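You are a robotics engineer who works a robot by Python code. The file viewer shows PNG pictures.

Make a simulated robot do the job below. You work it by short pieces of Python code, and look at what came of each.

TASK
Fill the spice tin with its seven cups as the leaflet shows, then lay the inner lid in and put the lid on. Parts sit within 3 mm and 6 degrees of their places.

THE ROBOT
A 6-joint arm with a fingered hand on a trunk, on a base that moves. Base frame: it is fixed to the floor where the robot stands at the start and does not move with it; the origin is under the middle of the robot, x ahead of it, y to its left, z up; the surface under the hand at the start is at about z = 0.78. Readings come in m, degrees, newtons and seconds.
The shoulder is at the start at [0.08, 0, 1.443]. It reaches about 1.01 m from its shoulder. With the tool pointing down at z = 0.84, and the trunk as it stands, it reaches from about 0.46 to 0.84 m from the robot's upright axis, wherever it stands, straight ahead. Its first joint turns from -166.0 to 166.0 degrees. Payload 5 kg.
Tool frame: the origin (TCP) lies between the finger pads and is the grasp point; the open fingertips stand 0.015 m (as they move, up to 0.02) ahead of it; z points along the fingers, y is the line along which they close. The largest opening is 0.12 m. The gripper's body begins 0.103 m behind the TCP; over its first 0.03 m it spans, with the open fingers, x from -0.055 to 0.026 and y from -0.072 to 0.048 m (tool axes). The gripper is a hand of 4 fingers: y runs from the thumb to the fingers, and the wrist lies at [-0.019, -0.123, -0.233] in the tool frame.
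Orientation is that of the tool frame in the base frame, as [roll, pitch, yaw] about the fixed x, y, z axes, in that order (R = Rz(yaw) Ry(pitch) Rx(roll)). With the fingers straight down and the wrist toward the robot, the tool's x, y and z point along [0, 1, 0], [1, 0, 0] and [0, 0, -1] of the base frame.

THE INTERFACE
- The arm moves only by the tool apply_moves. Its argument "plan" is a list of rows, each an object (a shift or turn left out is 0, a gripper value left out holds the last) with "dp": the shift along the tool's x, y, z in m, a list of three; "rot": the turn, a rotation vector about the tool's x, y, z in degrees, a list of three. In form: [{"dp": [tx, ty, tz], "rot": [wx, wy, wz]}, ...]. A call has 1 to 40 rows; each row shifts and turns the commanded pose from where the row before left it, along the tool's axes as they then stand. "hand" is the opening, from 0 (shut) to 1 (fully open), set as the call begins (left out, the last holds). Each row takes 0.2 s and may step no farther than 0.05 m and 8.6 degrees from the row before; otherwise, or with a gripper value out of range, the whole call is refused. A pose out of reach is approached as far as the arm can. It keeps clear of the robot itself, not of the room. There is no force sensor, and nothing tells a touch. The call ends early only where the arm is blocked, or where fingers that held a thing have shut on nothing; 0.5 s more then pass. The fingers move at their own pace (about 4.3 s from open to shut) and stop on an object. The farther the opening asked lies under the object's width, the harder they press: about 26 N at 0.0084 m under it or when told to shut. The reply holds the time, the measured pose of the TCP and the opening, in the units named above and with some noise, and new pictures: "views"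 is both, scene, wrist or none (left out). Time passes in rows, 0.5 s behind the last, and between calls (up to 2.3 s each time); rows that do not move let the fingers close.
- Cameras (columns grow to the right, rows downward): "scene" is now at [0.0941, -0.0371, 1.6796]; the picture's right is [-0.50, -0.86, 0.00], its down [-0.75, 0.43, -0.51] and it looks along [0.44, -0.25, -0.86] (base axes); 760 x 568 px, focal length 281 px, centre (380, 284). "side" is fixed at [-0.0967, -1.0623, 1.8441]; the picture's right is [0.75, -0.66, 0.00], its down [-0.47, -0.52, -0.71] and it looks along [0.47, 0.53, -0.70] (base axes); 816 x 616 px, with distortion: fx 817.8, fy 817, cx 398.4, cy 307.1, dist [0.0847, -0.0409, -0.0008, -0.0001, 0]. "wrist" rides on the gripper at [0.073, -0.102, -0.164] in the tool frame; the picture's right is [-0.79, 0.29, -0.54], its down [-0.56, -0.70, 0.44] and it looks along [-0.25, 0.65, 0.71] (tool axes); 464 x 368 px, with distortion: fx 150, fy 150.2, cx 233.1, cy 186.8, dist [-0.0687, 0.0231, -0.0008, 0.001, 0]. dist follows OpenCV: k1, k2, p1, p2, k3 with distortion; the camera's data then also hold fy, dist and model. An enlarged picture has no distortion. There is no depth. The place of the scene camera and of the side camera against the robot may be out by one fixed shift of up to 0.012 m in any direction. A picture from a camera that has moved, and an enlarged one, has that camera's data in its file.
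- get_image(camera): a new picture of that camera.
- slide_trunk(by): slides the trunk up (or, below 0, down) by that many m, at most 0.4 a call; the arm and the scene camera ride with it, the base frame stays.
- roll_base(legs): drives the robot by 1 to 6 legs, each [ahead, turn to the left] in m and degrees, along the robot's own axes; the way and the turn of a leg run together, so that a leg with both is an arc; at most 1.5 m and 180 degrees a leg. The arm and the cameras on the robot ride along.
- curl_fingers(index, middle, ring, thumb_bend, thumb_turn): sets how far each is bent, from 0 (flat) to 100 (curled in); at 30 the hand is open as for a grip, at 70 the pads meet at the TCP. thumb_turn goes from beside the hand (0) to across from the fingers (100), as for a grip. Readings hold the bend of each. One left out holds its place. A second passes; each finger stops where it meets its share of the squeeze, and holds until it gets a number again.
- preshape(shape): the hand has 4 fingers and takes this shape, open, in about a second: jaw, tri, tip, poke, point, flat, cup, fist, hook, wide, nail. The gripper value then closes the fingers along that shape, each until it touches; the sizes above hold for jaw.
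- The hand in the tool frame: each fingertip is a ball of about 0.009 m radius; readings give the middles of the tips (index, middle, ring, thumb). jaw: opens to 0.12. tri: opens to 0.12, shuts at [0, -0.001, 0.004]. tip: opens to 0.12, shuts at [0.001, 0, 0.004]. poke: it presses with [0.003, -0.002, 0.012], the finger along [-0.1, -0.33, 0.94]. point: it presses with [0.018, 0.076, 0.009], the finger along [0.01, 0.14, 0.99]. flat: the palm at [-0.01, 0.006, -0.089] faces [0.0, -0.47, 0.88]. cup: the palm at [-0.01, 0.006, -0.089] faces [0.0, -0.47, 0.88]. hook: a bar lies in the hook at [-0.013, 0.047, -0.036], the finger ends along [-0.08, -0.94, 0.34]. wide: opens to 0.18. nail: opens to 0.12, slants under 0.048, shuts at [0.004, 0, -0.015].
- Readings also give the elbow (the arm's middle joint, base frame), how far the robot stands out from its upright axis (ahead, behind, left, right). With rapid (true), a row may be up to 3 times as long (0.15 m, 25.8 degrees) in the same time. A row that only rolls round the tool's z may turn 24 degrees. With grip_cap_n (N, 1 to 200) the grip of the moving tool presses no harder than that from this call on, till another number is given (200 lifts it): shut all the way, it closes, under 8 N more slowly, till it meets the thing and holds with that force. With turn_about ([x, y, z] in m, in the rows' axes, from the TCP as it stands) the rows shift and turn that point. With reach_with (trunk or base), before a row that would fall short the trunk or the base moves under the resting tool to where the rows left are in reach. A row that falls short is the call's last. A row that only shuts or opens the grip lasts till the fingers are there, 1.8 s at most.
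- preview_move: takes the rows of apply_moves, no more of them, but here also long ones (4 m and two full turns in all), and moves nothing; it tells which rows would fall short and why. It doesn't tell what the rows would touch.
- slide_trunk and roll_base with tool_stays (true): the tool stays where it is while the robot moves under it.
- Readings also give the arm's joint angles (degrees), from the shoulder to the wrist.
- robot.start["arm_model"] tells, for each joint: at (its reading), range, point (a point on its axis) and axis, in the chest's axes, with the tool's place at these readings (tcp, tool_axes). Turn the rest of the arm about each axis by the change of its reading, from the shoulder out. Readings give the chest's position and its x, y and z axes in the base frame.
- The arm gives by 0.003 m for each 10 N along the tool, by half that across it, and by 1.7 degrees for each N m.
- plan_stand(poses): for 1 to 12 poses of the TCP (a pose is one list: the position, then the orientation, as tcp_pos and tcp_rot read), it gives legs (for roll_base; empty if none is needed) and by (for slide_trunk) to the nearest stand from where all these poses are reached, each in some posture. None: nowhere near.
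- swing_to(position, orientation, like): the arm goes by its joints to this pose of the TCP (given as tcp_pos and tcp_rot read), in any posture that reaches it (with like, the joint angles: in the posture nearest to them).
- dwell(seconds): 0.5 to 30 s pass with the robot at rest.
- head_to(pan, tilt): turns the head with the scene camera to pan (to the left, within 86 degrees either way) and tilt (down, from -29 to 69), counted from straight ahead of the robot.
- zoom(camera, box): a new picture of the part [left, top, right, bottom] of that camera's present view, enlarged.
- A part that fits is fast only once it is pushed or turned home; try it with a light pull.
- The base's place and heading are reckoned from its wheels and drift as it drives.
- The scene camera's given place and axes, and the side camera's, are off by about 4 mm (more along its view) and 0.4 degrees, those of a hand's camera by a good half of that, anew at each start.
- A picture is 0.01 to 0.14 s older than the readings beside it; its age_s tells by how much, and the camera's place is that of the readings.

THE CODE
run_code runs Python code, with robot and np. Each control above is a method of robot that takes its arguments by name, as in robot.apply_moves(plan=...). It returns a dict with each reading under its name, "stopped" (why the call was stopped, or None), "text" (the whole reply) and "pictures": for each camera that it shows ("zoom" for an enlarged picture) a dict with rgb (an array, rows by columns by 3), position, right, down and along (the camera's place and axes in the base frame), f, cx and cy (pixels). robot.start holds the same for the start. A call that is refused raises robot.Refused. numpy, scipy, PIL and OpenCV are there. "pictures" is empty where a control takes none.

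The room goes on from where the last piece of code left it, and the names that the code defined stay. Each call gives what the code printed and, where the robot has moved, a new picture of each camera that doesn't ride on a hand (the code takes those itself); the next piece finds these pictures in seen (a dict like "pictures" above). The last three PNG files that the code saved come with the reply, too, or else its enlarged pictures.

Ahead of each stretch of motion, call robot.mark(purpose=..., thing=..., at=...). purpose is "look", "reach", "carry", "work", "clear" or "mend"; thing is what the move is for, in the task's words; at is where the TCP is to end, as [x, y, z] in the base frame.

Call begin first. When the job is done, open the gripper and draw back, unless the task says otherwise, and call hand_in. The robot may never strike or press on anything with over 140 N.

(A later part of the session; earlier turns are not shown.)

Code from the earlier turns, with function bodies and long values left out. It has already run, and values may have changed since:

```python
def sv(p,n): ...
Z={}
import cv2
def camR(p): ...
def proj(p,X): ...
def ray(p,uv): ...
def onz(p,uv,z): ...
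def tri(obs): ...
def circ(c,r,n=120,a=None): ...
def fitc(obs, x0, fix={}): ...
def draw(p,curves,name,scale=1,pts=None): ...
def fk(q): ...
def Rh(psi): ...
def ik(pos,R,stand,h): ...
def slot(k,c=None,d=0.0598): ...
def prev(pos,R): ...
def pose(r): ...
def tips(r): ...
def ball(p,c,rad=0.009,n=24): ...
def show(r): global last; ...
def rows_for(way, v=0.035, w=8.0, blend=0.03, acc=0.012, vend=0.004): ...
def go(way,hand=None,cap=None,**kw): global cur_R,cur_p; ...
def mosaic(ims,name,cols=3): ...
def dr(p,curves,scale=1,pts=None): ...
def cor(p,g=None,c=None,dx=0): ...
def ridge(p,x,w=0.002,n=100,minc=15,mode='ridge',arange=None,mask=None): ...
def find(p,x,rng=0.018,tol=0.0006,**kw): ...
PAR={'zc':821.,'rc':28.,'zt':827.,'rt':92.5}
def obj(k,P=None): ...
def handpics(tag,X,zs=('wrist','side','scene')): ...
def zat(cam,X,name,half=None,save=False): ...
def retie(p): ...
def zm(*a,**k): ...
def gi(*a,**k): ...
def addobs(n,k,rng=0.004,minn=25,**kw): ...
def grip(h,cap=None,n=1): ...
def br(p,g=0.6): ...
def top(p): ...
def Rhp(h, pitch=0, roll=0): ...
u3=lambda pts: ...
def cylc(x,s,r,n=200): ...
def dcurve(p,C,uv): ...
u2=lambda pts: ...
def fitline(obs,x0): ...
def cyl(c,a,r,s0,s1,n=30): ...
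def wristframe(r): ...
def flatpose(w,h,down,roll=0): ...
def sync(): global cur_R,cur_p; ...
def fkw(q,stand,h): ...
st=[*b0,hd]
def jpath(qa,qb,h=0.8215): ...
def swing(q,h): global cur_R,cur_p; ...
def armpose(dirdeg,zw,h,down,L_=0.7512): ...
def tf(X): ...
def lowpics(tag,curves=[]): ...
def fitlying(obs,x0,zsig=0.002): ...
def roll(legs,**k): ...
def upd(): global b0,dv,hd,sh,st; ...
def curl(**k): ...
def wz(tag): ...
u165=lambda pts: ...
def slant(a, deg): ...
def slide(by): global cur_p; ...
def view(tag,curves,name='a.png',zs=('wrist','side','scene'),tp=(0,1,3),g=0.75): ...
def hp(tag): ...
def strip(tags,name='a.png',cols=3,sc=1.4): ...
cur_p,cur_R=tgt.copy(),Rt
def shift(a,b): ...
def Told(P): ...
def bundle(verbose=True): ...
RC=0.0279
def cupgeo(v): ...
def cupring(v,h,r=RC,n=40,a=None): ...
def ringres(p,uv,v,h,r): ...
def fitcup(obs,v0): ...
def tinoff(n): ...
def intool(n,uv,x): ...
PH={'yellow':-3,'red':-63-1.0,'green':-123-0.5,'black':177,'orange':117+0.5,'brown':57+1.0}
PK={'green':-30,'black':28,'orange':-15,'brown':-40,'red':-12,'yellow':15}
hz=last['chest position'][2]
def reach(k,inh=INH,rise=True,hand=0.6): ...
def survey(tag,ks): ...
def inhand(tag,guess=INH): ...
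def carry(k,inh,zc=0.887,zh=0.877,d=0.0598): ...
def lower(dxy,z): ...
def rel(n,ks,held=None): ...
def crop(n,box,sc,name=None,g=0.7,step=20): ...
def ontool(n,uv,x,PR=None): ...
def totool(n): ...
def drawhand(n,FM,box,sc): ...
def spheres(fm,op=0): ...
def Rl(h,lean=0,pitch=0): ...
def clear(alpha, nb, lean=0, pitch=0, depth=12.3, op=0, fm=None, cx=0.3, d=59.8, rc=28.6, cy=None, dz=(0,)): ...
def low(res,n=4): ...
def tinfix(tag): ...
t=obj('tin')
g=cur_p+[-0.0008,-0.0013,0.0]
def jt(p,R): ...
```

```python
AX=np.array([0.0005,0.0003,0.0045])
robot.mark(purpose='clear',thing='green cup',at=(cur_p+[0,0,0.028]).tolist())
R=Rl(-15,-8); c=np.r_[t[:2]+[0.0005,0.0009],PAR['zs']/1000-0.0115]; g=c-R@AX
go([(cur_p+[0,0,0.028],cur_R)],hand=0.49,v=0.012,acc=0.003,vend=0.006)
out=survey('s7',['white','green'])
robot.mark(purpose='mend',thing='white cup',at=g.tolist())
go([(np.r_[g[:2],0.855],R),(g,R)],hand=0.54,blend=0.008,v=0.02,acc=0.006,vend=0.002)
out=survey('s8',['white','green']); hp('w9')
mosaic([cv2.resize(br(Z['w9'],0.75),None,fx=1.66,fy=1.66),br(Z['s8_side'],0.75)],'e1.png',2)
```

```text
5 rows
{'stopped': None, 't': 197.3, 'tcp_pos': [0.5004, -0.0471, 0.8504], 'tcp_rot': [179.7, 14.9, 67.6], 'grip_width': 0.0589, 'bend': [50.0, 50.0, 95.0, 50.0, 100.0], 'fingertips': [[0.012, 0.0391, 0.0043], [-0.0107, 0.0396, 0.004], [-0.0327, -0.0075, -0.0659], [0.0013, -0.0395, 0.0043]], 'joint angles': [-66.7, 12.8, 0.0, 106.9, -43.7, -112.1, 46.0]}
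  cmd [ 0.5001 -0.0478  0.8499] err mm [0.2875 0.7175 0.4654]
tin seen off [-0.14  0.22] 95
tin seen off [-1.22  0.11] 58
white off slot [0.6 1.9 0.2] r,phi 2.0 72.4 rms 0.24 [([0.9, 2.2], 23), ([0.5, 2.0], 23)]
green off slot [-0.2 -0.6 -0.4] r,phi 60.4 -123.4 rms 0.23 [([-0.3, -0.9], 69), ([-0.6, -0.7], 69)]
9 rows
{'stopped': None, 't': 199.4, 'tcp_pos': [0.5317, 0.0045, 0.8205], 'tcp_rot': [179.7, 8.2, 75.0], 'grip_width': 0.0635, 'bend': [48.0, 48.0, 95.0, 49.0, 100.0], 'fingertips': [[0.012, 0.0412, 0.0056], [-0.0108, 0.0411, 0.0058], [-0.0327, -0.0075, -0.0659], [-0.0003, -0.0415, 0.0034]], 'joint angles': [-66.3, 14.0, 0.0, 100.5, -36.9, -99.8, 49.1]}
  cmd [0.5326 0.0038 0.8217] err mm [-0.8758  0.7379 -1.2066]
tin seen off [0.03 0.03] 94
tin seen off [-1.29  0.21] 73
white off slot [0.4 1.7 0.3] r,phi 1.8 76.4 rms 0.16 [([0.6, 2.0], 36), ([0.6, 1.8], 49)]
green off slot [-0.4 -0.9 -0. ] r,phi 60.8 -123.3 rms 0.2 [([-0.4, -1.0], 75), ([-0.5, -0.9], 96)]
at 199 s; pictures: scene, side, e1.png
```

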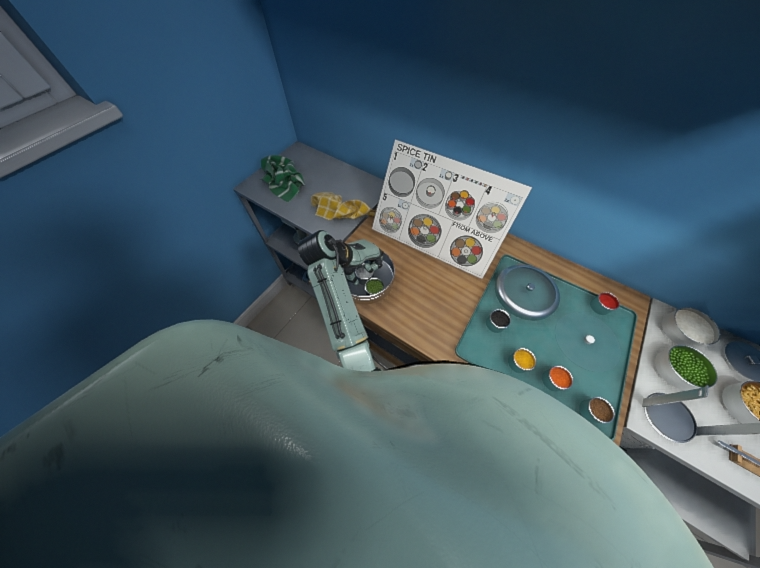

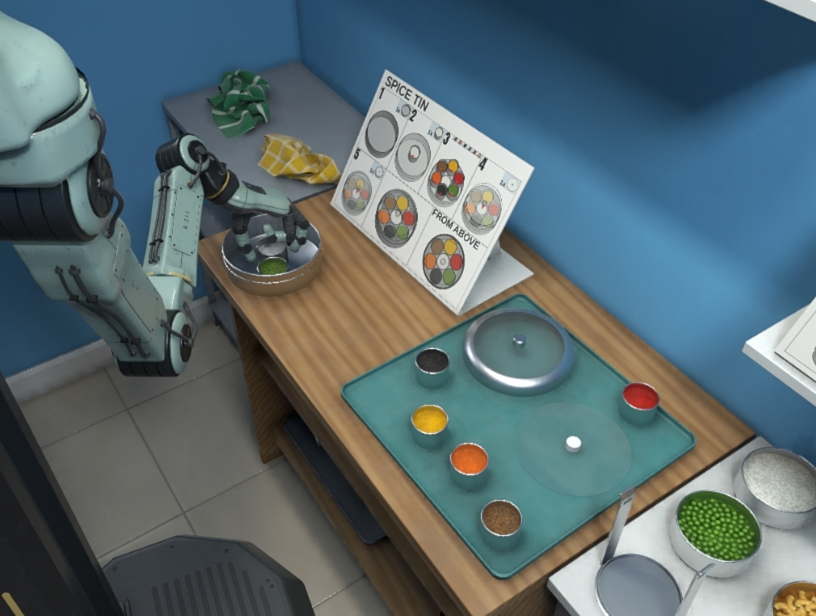

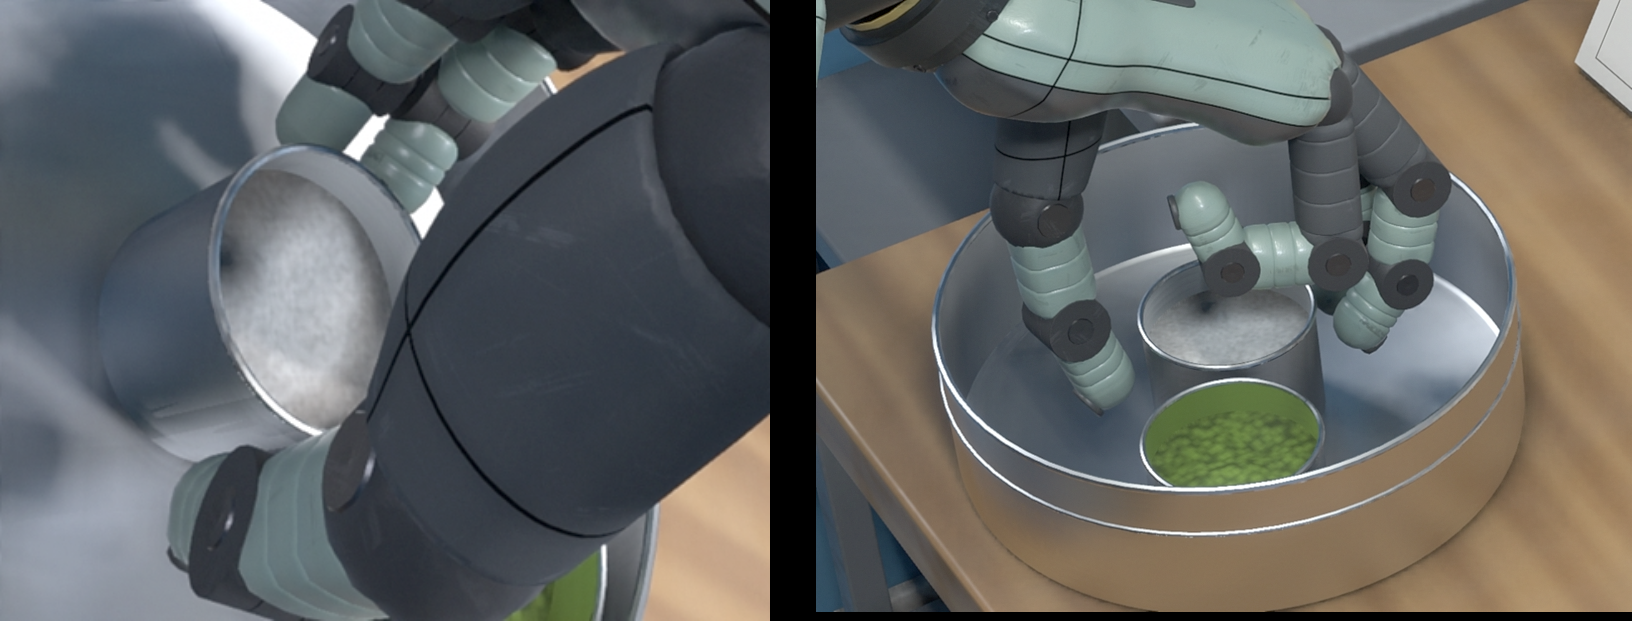

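```python
grip(0,4)
out=survey('s9',['white'])
d=(out['white']-t)[:2]; print(d*1000)
```

```text
{'stopped': None, 't': 200.7, 'tcp_pos': [0.5318, 0.0045, 0.8205], 'tcp_rot': [179.7, 8.2, 75.0], 'grip_width': 0.0505, 'bend': [53.0, 54.0, 98.0, 53.0, 100.0], 'fingertips': [[0.0107, 0.0338, 0.005], [-0.011, 0.0331, 0.0055], [-0.0331, -0.0083, -0.0697], [-0.0003, -0.0366, 0.0029]], 'joint angles': [-66.3, 14.0, 0.0, 100.5, -36.9, -99.8, 49.0]}
  cmd [0.5326 0.0038 0.8217] err mm [-0.7758  0.7379 -1.2066]
tin seen off [-0.14  0.23] 93
tin seen off [-1.24  0.28] 78
white off slot [-0.9  2.4  0.2] r,phi 2.6 110.6 rms 0.4 [([-0.7, 2.7], 36), ([-1.0, 2.5], 58)]
[-0.9187  2.4445]
at 201 s; pictures: scene, side
```

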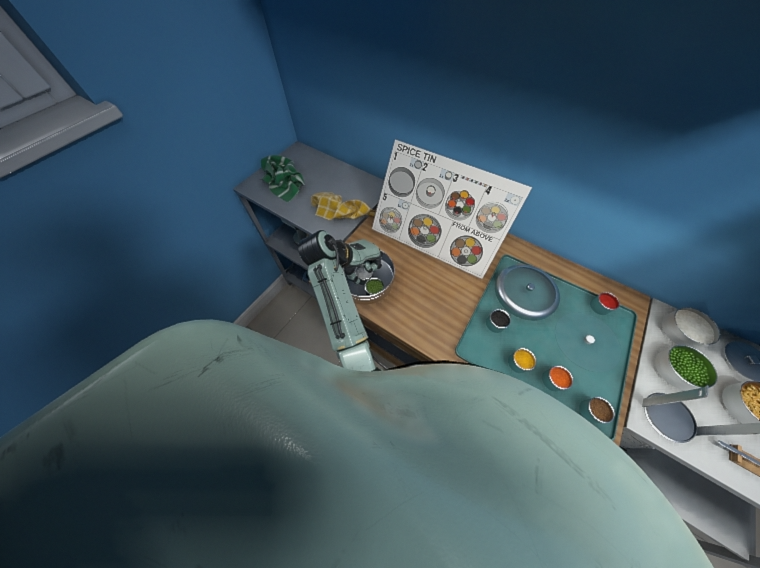

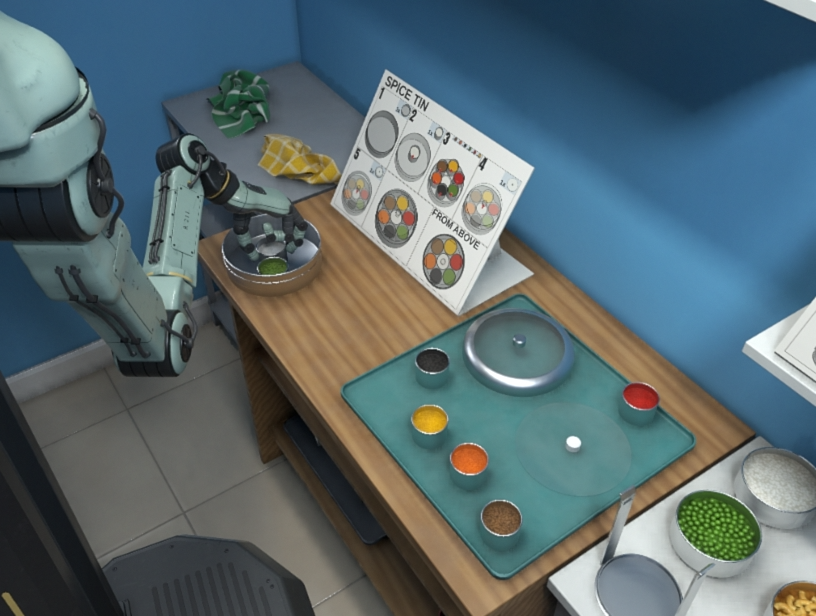

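```python
g=cur_p+[0.0007,-0.0025,-0.0002]
robot.mark(purpose='mend',thing='white cup',at=g.tolist())
go([(g,cur_R)],v=0.0015,acc=0.004,vend=0.002)
out=survey('s10',['white','green'])
```

```text
2 rows
{'stopped': None, 't': 202.1, 'tcp_pos': [0.5331, 0.0017, 0.8226], 'tcp_rot': [179.7, 8.2, 75.0], 'grip_width': 0.0496, 'bend': [53.0, 54.0, 100.0, 53.0, 100.0], 'fingertips': [[0.0107, 0.0338, 0.005], [-0.011, 0.0331, 0.0055], [-0.0343, -0.0068, -0.0736], [-0.0003, -0.0366, 0.0029]], 'joint angles': [-66.0, 14.0, 0.0, 100.8, -36.8, -99.7, 48.7]}
  cmd [0.5333 0.0013 0.8215] err mm [-0.1758  0.4379  1.0934]
tin seen off [-0.12  0.21] 91
tin seen off [-1.32  0.35] 77
white off slot [-0.2 -0.   1.2] r,phi 0.2 -169.1 rms 0.17 [([0.6, 1.2], 36), ([0.3, 0.4], 43)]
green off slot [-0.2 -0.9 -0.3] r,phi 60.6 -123.2 rms 0.18 [([-0.2, -1.1], 74), ([-0.4, -0.9], 93)]
at 202 s; pictures: scene, side
```

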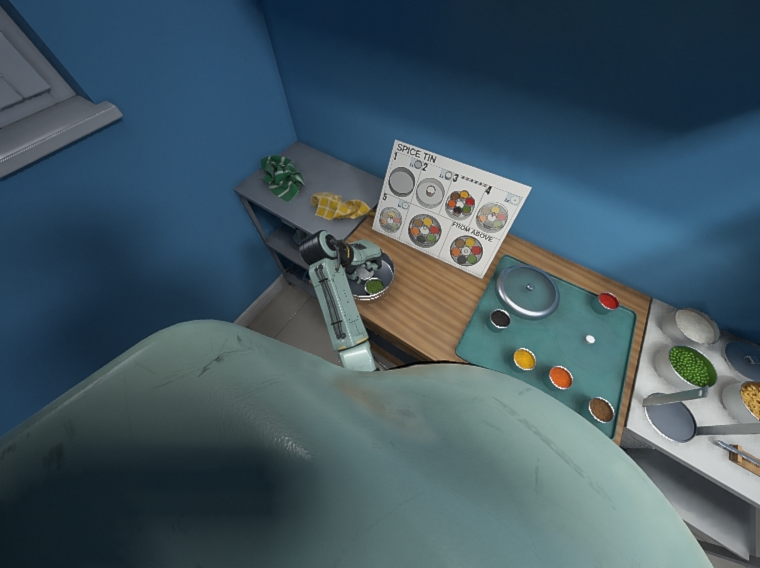

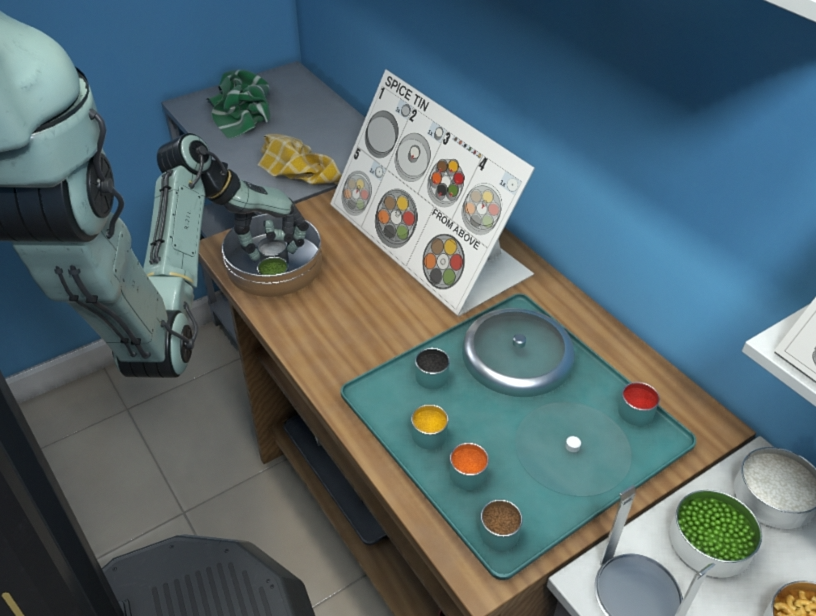

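```python
LE={'black':7,'orange':7,'brown':7,'red':-9}
AL={'black':-103.5,'orange':-103.5,'brown':-103.5,'red':104.3}
DEP=0.0112
def reach(k,rise=0.878,hand=0.6):
    c=obj(k)[:3]-[0,0,DEP]; R=Rl(PK[k],LE[k]); g=c-R@AX
    robot.mark(purpose='reach',thing=k+' cup',at=g.tolist())
    way=[(np.r_[cur_p[:2],rise],cur_R),(np.r_[g[:2],0.878],R),(g,R)]
    go(way,hand=hand,blend=0.02,v=0.04,acc=0.009,vend=0.002)
robot.mark(purpose='clear',thing='white cup',at=[cur_p[0],cur_p[1],0.86])
go([(cur_p+[0,0,-0.0008],cur_R)],hand=0.55,v=0.0005,acc=0.004,vend=0.002)
reach('black')
out=survey('s11',['white','green'])
def cupin(tag,z=None):
    hp(tag); q=cor(Z[tag]); p,R=pose(Z[tag]['r'])
    x0=np.r_[p+R@AX+[0,0,DEP],RC]
    if z is not None: x0[2]=z
    x,uv=find(q,x0,rng=0.008,minc=8)
    if len(uv)>10: x,_=fitc([(q,uv)],x,{2:x0[2],3:RC})
    a=R.T@(x[:3]-[0,0,DEP]-p)
    print(tag,'rim',(x*1000).round(1),len(uv),'axis point in tool',(a*1000).round(1),'width',Z[tag]['r']['grip_width'])
    return x,a
x,a=cupin('k0',obj('black')[2]); print(obj('black'))
strip(['k0'],'a.png',1,2)
```

```text
2 rows
{'stopped': None, 't': 204.0, 'tcp_pos': [0.531, 0.0011, 0.8213], 'tcp_rot': [179.7, 8.2, 75.0], 'grip_width': 0.0661, 'bend': [48.0, 47.0, 95.0, 48.0, 100.0], 'fingertips': [[0.0121, 0.0421, 0.0054], [-0.012, 0.0424, 0.0053], [-0.0328, -0.0093, -0.0659], [-0.0012, -0.0437, 0.0038]], 'joint angles': [-66.1, 13.7, 0.0, 100.9, -36.8, -99.7, 48.8]}
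  cmd [0.5333 0.0013 0.8207] err mm [-2.2758 -0.1621  0.5934]
19 rows
{'stopped': None, 't': 208.1, 'tcp_pos': [0.5657, -0.4176, 0.8239], 'tcp_rot': [179.9, -6.9, 118.2], 'grip_width': 0.0716, 'bend': [46.0, 46.0, 95.0, 46.0, 99.0], 'fingertips': [[0.0121, 0.0439, 0.005], [-0.0117, 0.0451, 0.0057], [-0.0328, -0.0093, -0.0659], [0.0, -0.0463, 0.0042]], 'joint angles': [13.0, 10.1, 0.0, 105.5, 35.0, -98.0, -46.3]}
  cmd [ 0.5653 -0.4182  0.8231] err mm [0.4051 0.6229 0.849 ]
tin seen off [-0.11  0.22] 123
tin seen off [-1.57  0.51] 156
white off slot [ 0.1 -0.4 -0.1] r,phi 0.4 -75.0 rms 0.16 [([0.0, -0.4], 56), ([0.1, -0.4], 74)]
green off slot [-0.3 -1.  -0. ] r,phi 60.7 -123.2 rms 0.17 [([-0.3, -1.0], 76), ([-0.2, -1.0], 94)]
k0 rim [ 564.5 -417.7  829.8   27.9] 62 axis point in tool [-0.2 -1.2  5.3] width 0.0716
[ 0.5651 -0.4172  0.8298  0.0279]
at 208 s; pictures: scene, side, a.png
```

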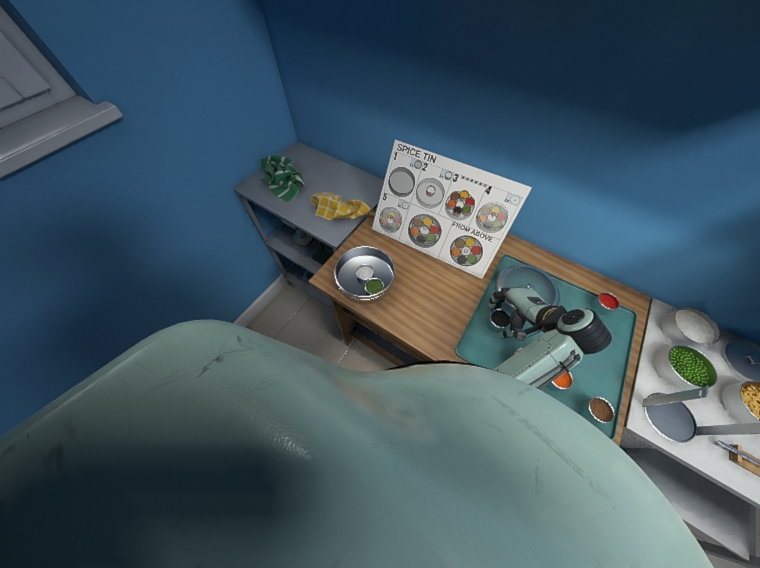

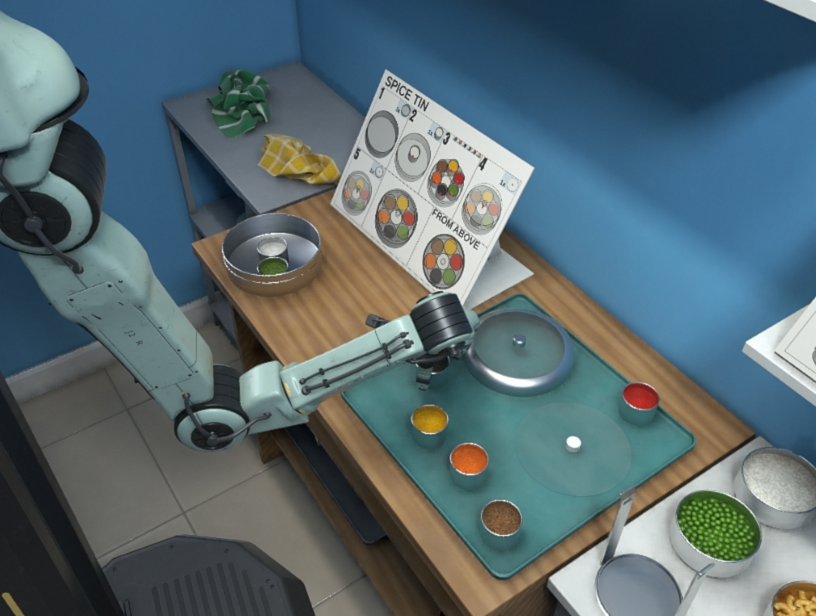

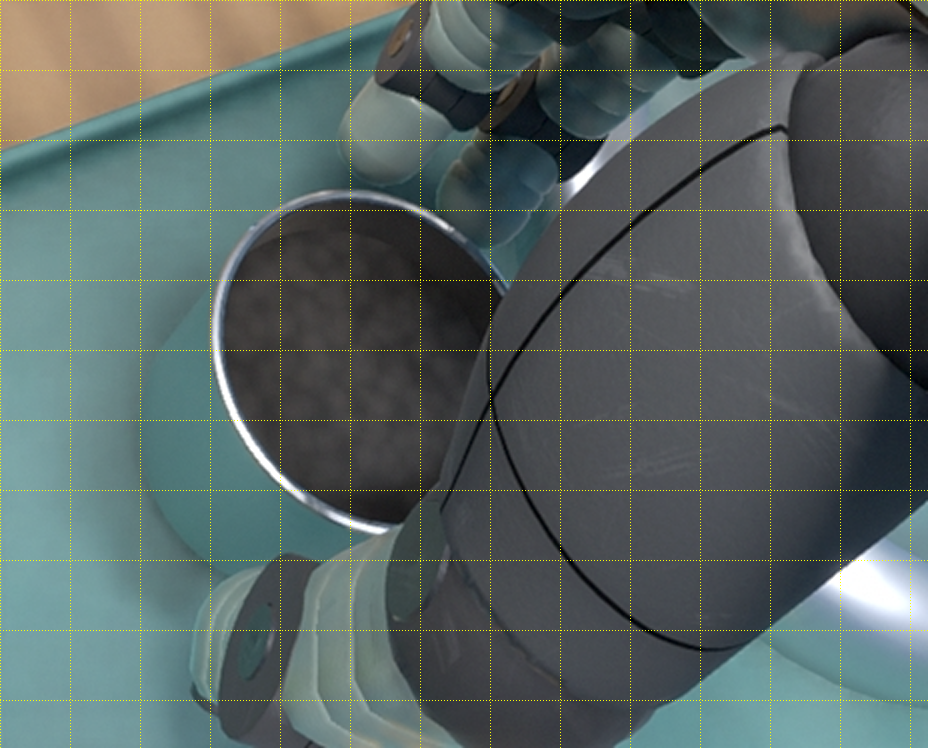

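```python
def close(d=(0,0,0),cap=7,n=6):
    global cur_p
    d=np.array(d,float)*1e-3
    r=robot.apply_moves(plan=[{'dp':d.tolist()}]+[{'dp':[0,0,0]}]*n,hand=0.0,grip_cap_n=cap); cur_p=cur_p+cur_R@d; show(r); return r
close((-0.4,-1.2,1.0))
x,a=cupin('k1',obj('black')[2])
strip(['k0','k1'],'a.png',2,2)
```

```text
{'stopped': None, 't': 210.0, 'tcp_pos': [0.5649, -0.4172, 0.8228], 'tcp_rot': [179.9, -6.8, 118.2], 'grip_width': 0.049, 'bend': [55.0, 55.0, 99.0, 53.0, 100.0], 'fingertips': [[0.0125, 0.0325, 0.0047], [-0.0115, 0.032, 0.0045], [-0.0333, -0.0077, -0.0714], [0.0002, -0.0371, 0.0043]], 'joint angles': [12.9, 10.1, 0.0, 105.4, 34.9, -97.9, -46.4]}
  cmd [ 0.5644 -0.419   0.822 ] err mm [0.5354 1.8292 0.7903]
k1 rim [ 563.  -417.4  829.8   27.9] 51 axis point in tool [ 0.2 -1.8  4.2] width 0.049
at 210 s; pictures: scene, side, a.png
```

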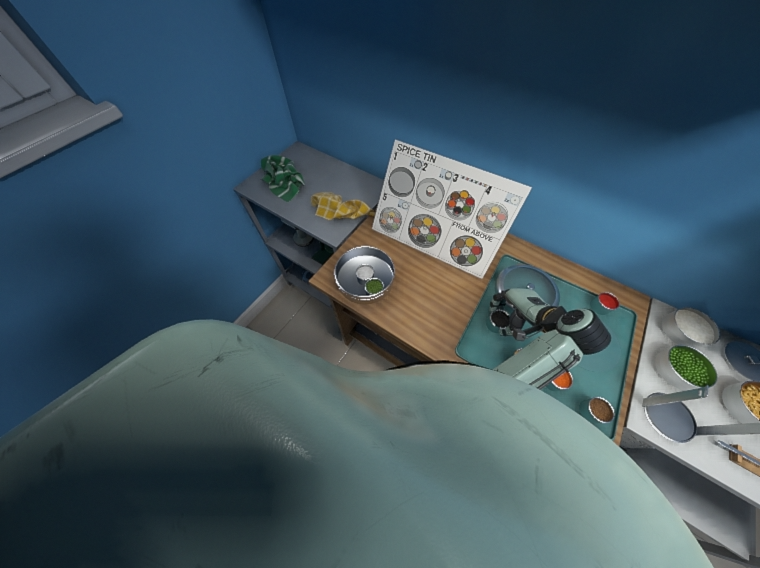

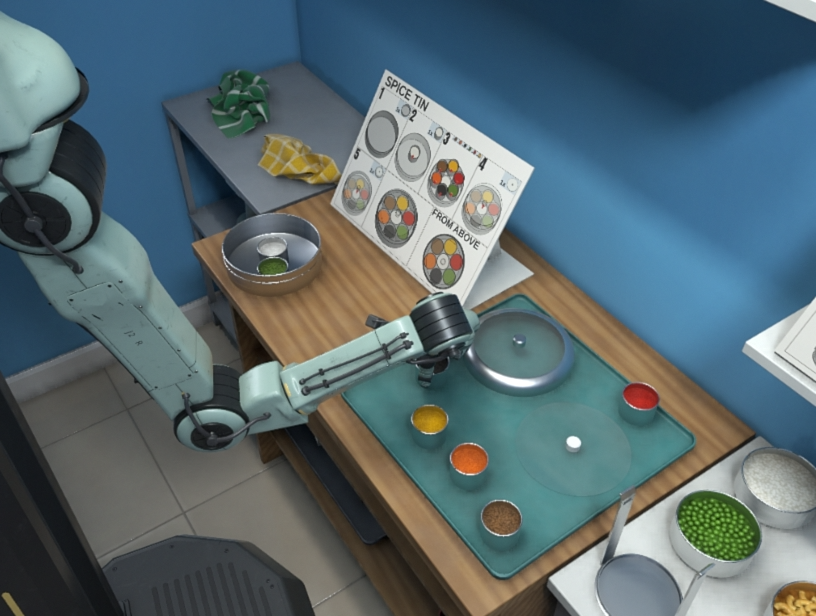

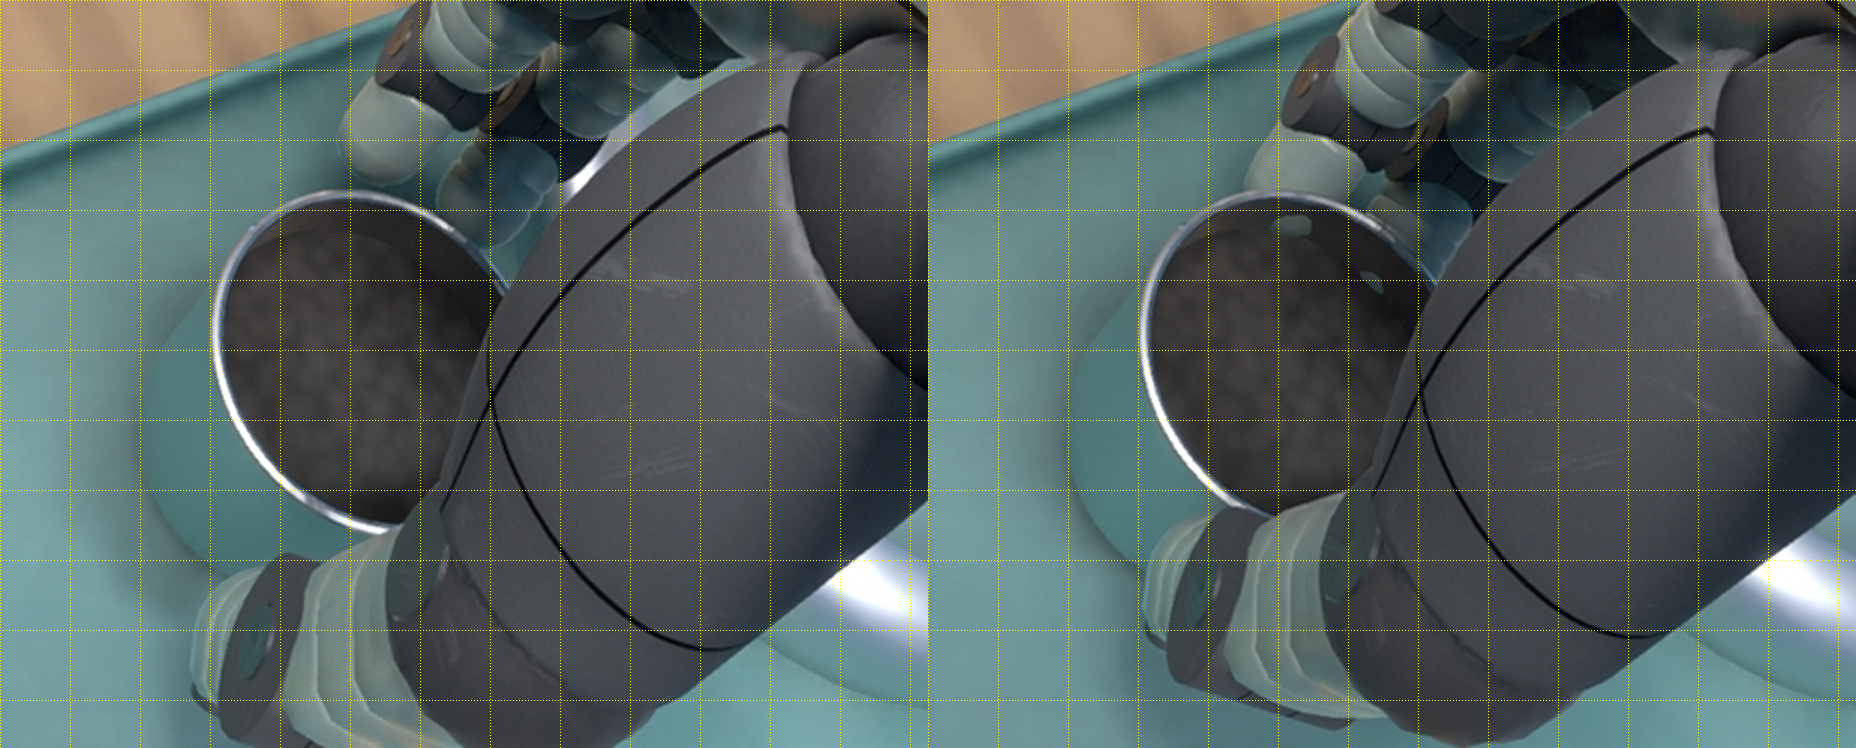

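```python
def ringpose(k,a,dphi=0,r=0.0599,al=None):
    t=obj('tin'); ph=PH[k]+dphi; R=Rl(ph+(al or AL[k]),LE[k])
    c=np.r_[t[:2]+r*np.array([np.cos(np.radians(ph)),np.sin(np.radians(ph))]),PAR['zs']/1000-DEP]
    return c-R@a,R,c
def carry(k,a,dphi,zc=0.887,zh=0.876,r=0.0599):
    g,R,c=ringpose(k,a,dphi,r)
    robot.mark(purpose='carry',thing=k+' cup',at=ringpose(k,a)[0].tolist())
    go([(np.r_[cur_p[:2],zc],cur_R),(np.r_[g[:2],zc],R),(np.r_[g[:2],zh],R)],blend=[0.015,0.02],v=0.024,acc=0.006,vend=0.002)
    return g,c
def hover(tag,c):
    # held cup against the tin: wrist (in-hand + tin), side and scene
    t=obj('tin'); zat('wrist',circ(t,0.1),tag+'t'); off,_=tinoff(tag+'t')
    p,R=pose(Z[tag+'t']['r']); zr=(p+R@a)[2]+DEP
    x,a2=cupin(tag,zr); xw=x.copy(); xw[:3]+=off
    def pol(x): d=(x-t)*1000; return 'off aim',((x[:2]-c[:2])*1000).round(1),'r',round(np.hypot(*d[:2]),1),'phi',round(np.degrees(np.arctan2(d[1],d[0])),1),'z',round(x[2]*1000,1)
    print('wrist',*pol(xw)); print('reading',*pol(x)); ob=[]; ims=[]
    for cam,b in(('side',[-0.13,0.22,0]),('scene',[-1.4,0.4,0])):
        q=cor(zat(cam,np.r_[circ(t,0.1),circ(xw,0.03)],tag+'_'+cam),dx=-np.array(b)/1000)
        xt,uv=find(q,t,rng=0.004,n=160); xt,e=fitc([(q,uv)],xt,{2:t[2],3:t[3]}); nt=len(uv)
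        y,uv=find(q,xw,rng=0.003,w=0.0014,minc=8)
        if len(uv)>10: y,_=fitc([(q,uv)],y,{2:xw[2],3:RC}); ob.append((q,uv))
        print(cam,*pol(y),len(uv),'| tin moved',((xt-t)*1000)[:2].round(1),nt); q['rgb']=br(q,0.75); ims.append(dr(q,[circ(y,RC,30)],1))
    if len(ob)==2: y,e=fitc(ob,xw,{3:RC}); print('both',*pol(y),round(e,2))
    ims+= [cv2.resize(br(Z[n],0.75),None,fx=1.66,fy=1.66) for n in(tag+'t',tag)]
    mosaic(ims,tag+'.png',2)
g,c=carry('black',a,-3)
hover('k2',c); strip(['k1','k2'],'a.png',2,2)
```

```text
26 rows
{'stopped': None, 't': 215.6, 'tcp_pos': [0.4753, 0.0117, 0.8764], 'tcp_rot': [179.8, -6.7, 160.5], 'grip_width': 0.0472, 'bend': [54.0, 54.0, 100.0, 53.0, 100.0], 'fingertips': [[0.0111, 0.0318, 0.0052], [-0.0115, 0.032, 0.0045], [-0.0329, -0.0044, -0.0773], [0.001, -0.0367, 0.0039]], 'joint angles': [-43.4, 9.9, 0.0, 115.5, 30.1, -99.6, -31.0]}
  cmd [0.474  0.0104 0.876 ] err mm [1.2754 1.3328 0.4   ]
tin seen off by [1.17 0.24 1.8 ] 136 0.24
k2 rim [474.   10.7 883.4  27.9] 47 axis point in tool [ 0.4 -1.4  4.2] width 0.0472
wrist off aim [0.1 1.5] r 60.0 phi 172.5 z 881.6
reading off aim [1.3 1.8] r 58.8 phi 172.2 z 883.4
side off aim [-3.  3.] r 63.3 phi 171.6 z 881.6 24 | tin moved [ 0.1 -0.1] 80
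scene off aim [0.  1.8] r 60.1 phi 172.3 z 881.6 45 | tin moved [-0.2  0.5] 55
both off aim [-2.5 -0.3] r 62.4 phi 174.5 z 886.7 1.42
at 216 s; pictures: scene, side, k2.png, a.png
```

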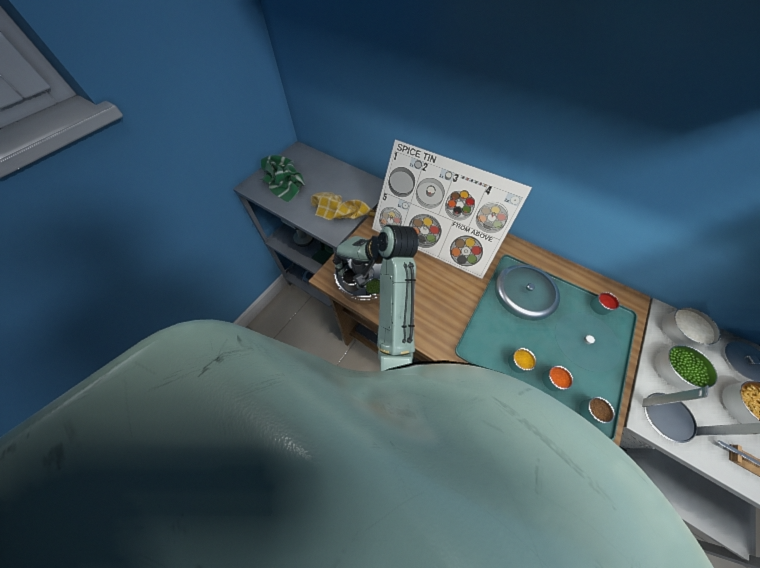

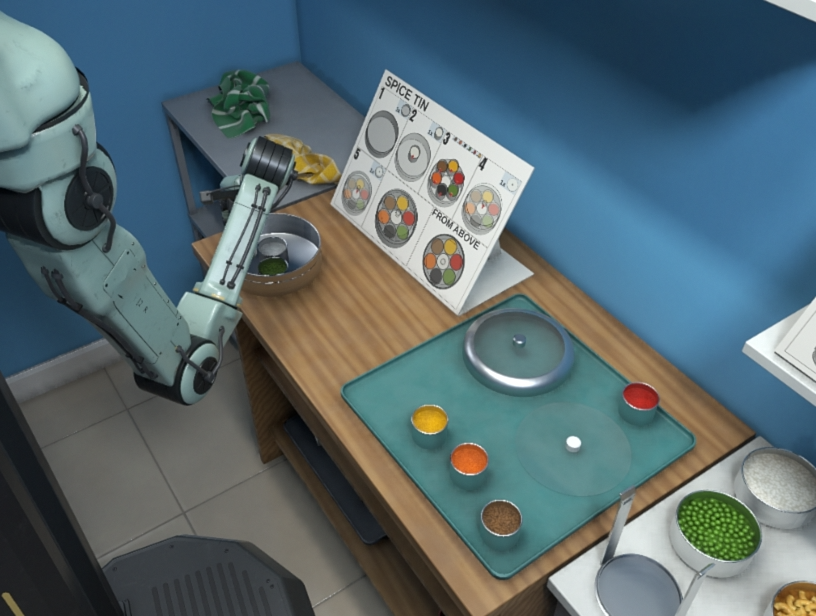

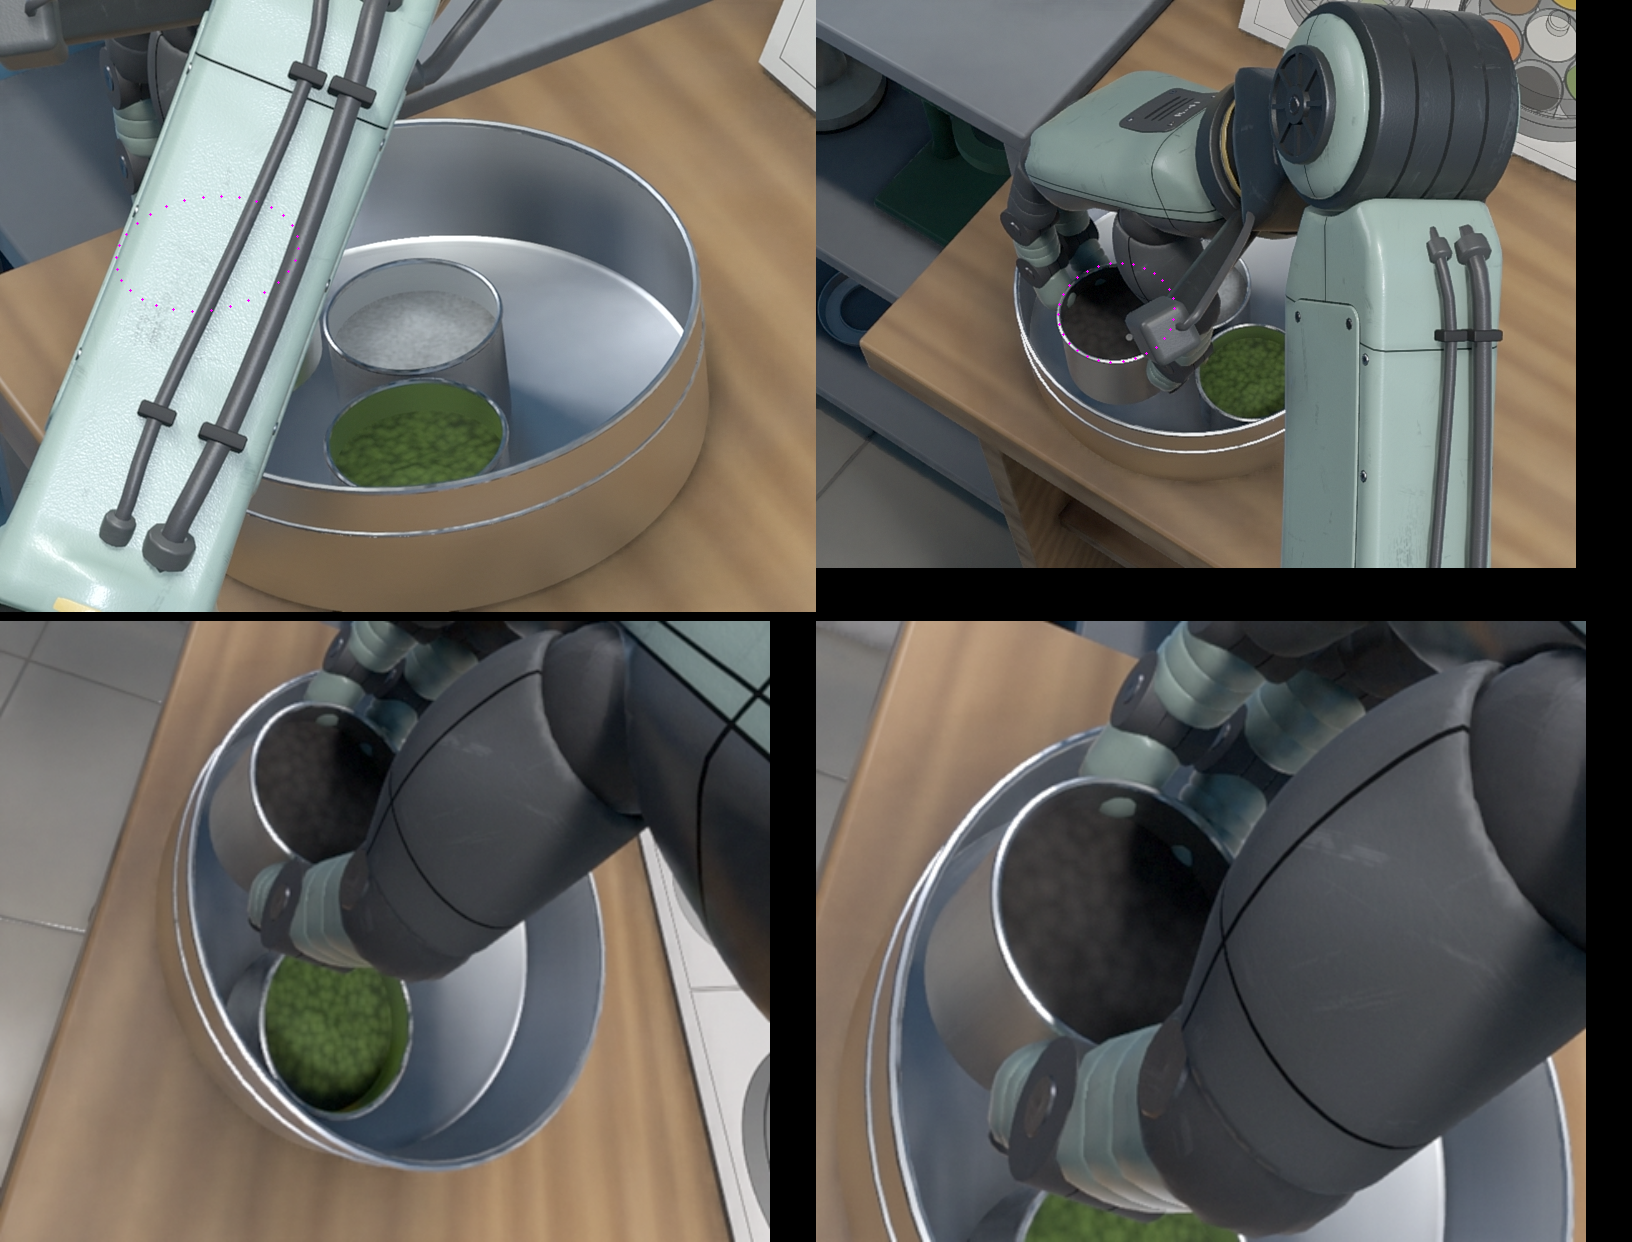

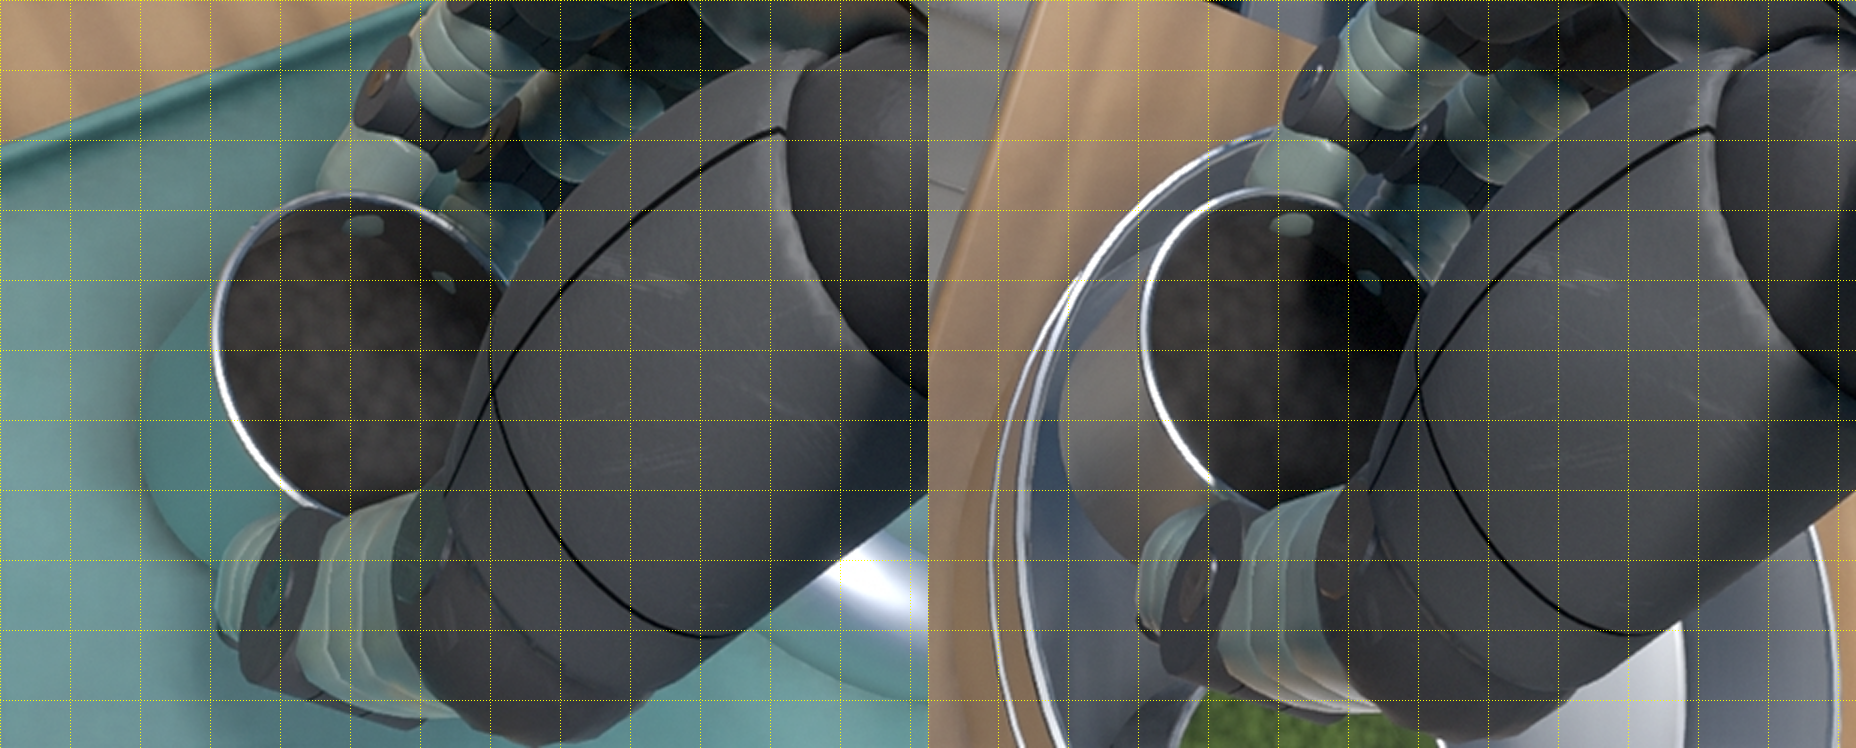

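```python
mosaic([crop('k1',[40,80,280,320],4,g=0.6),crop('k2',[40,80,280,320],4,g=0.6)],'a.png',2)
crop('k2_scene',[190,230,420,440],5,'b.png');
```

```text
at 216 s; pictures: a.png, b.png
```

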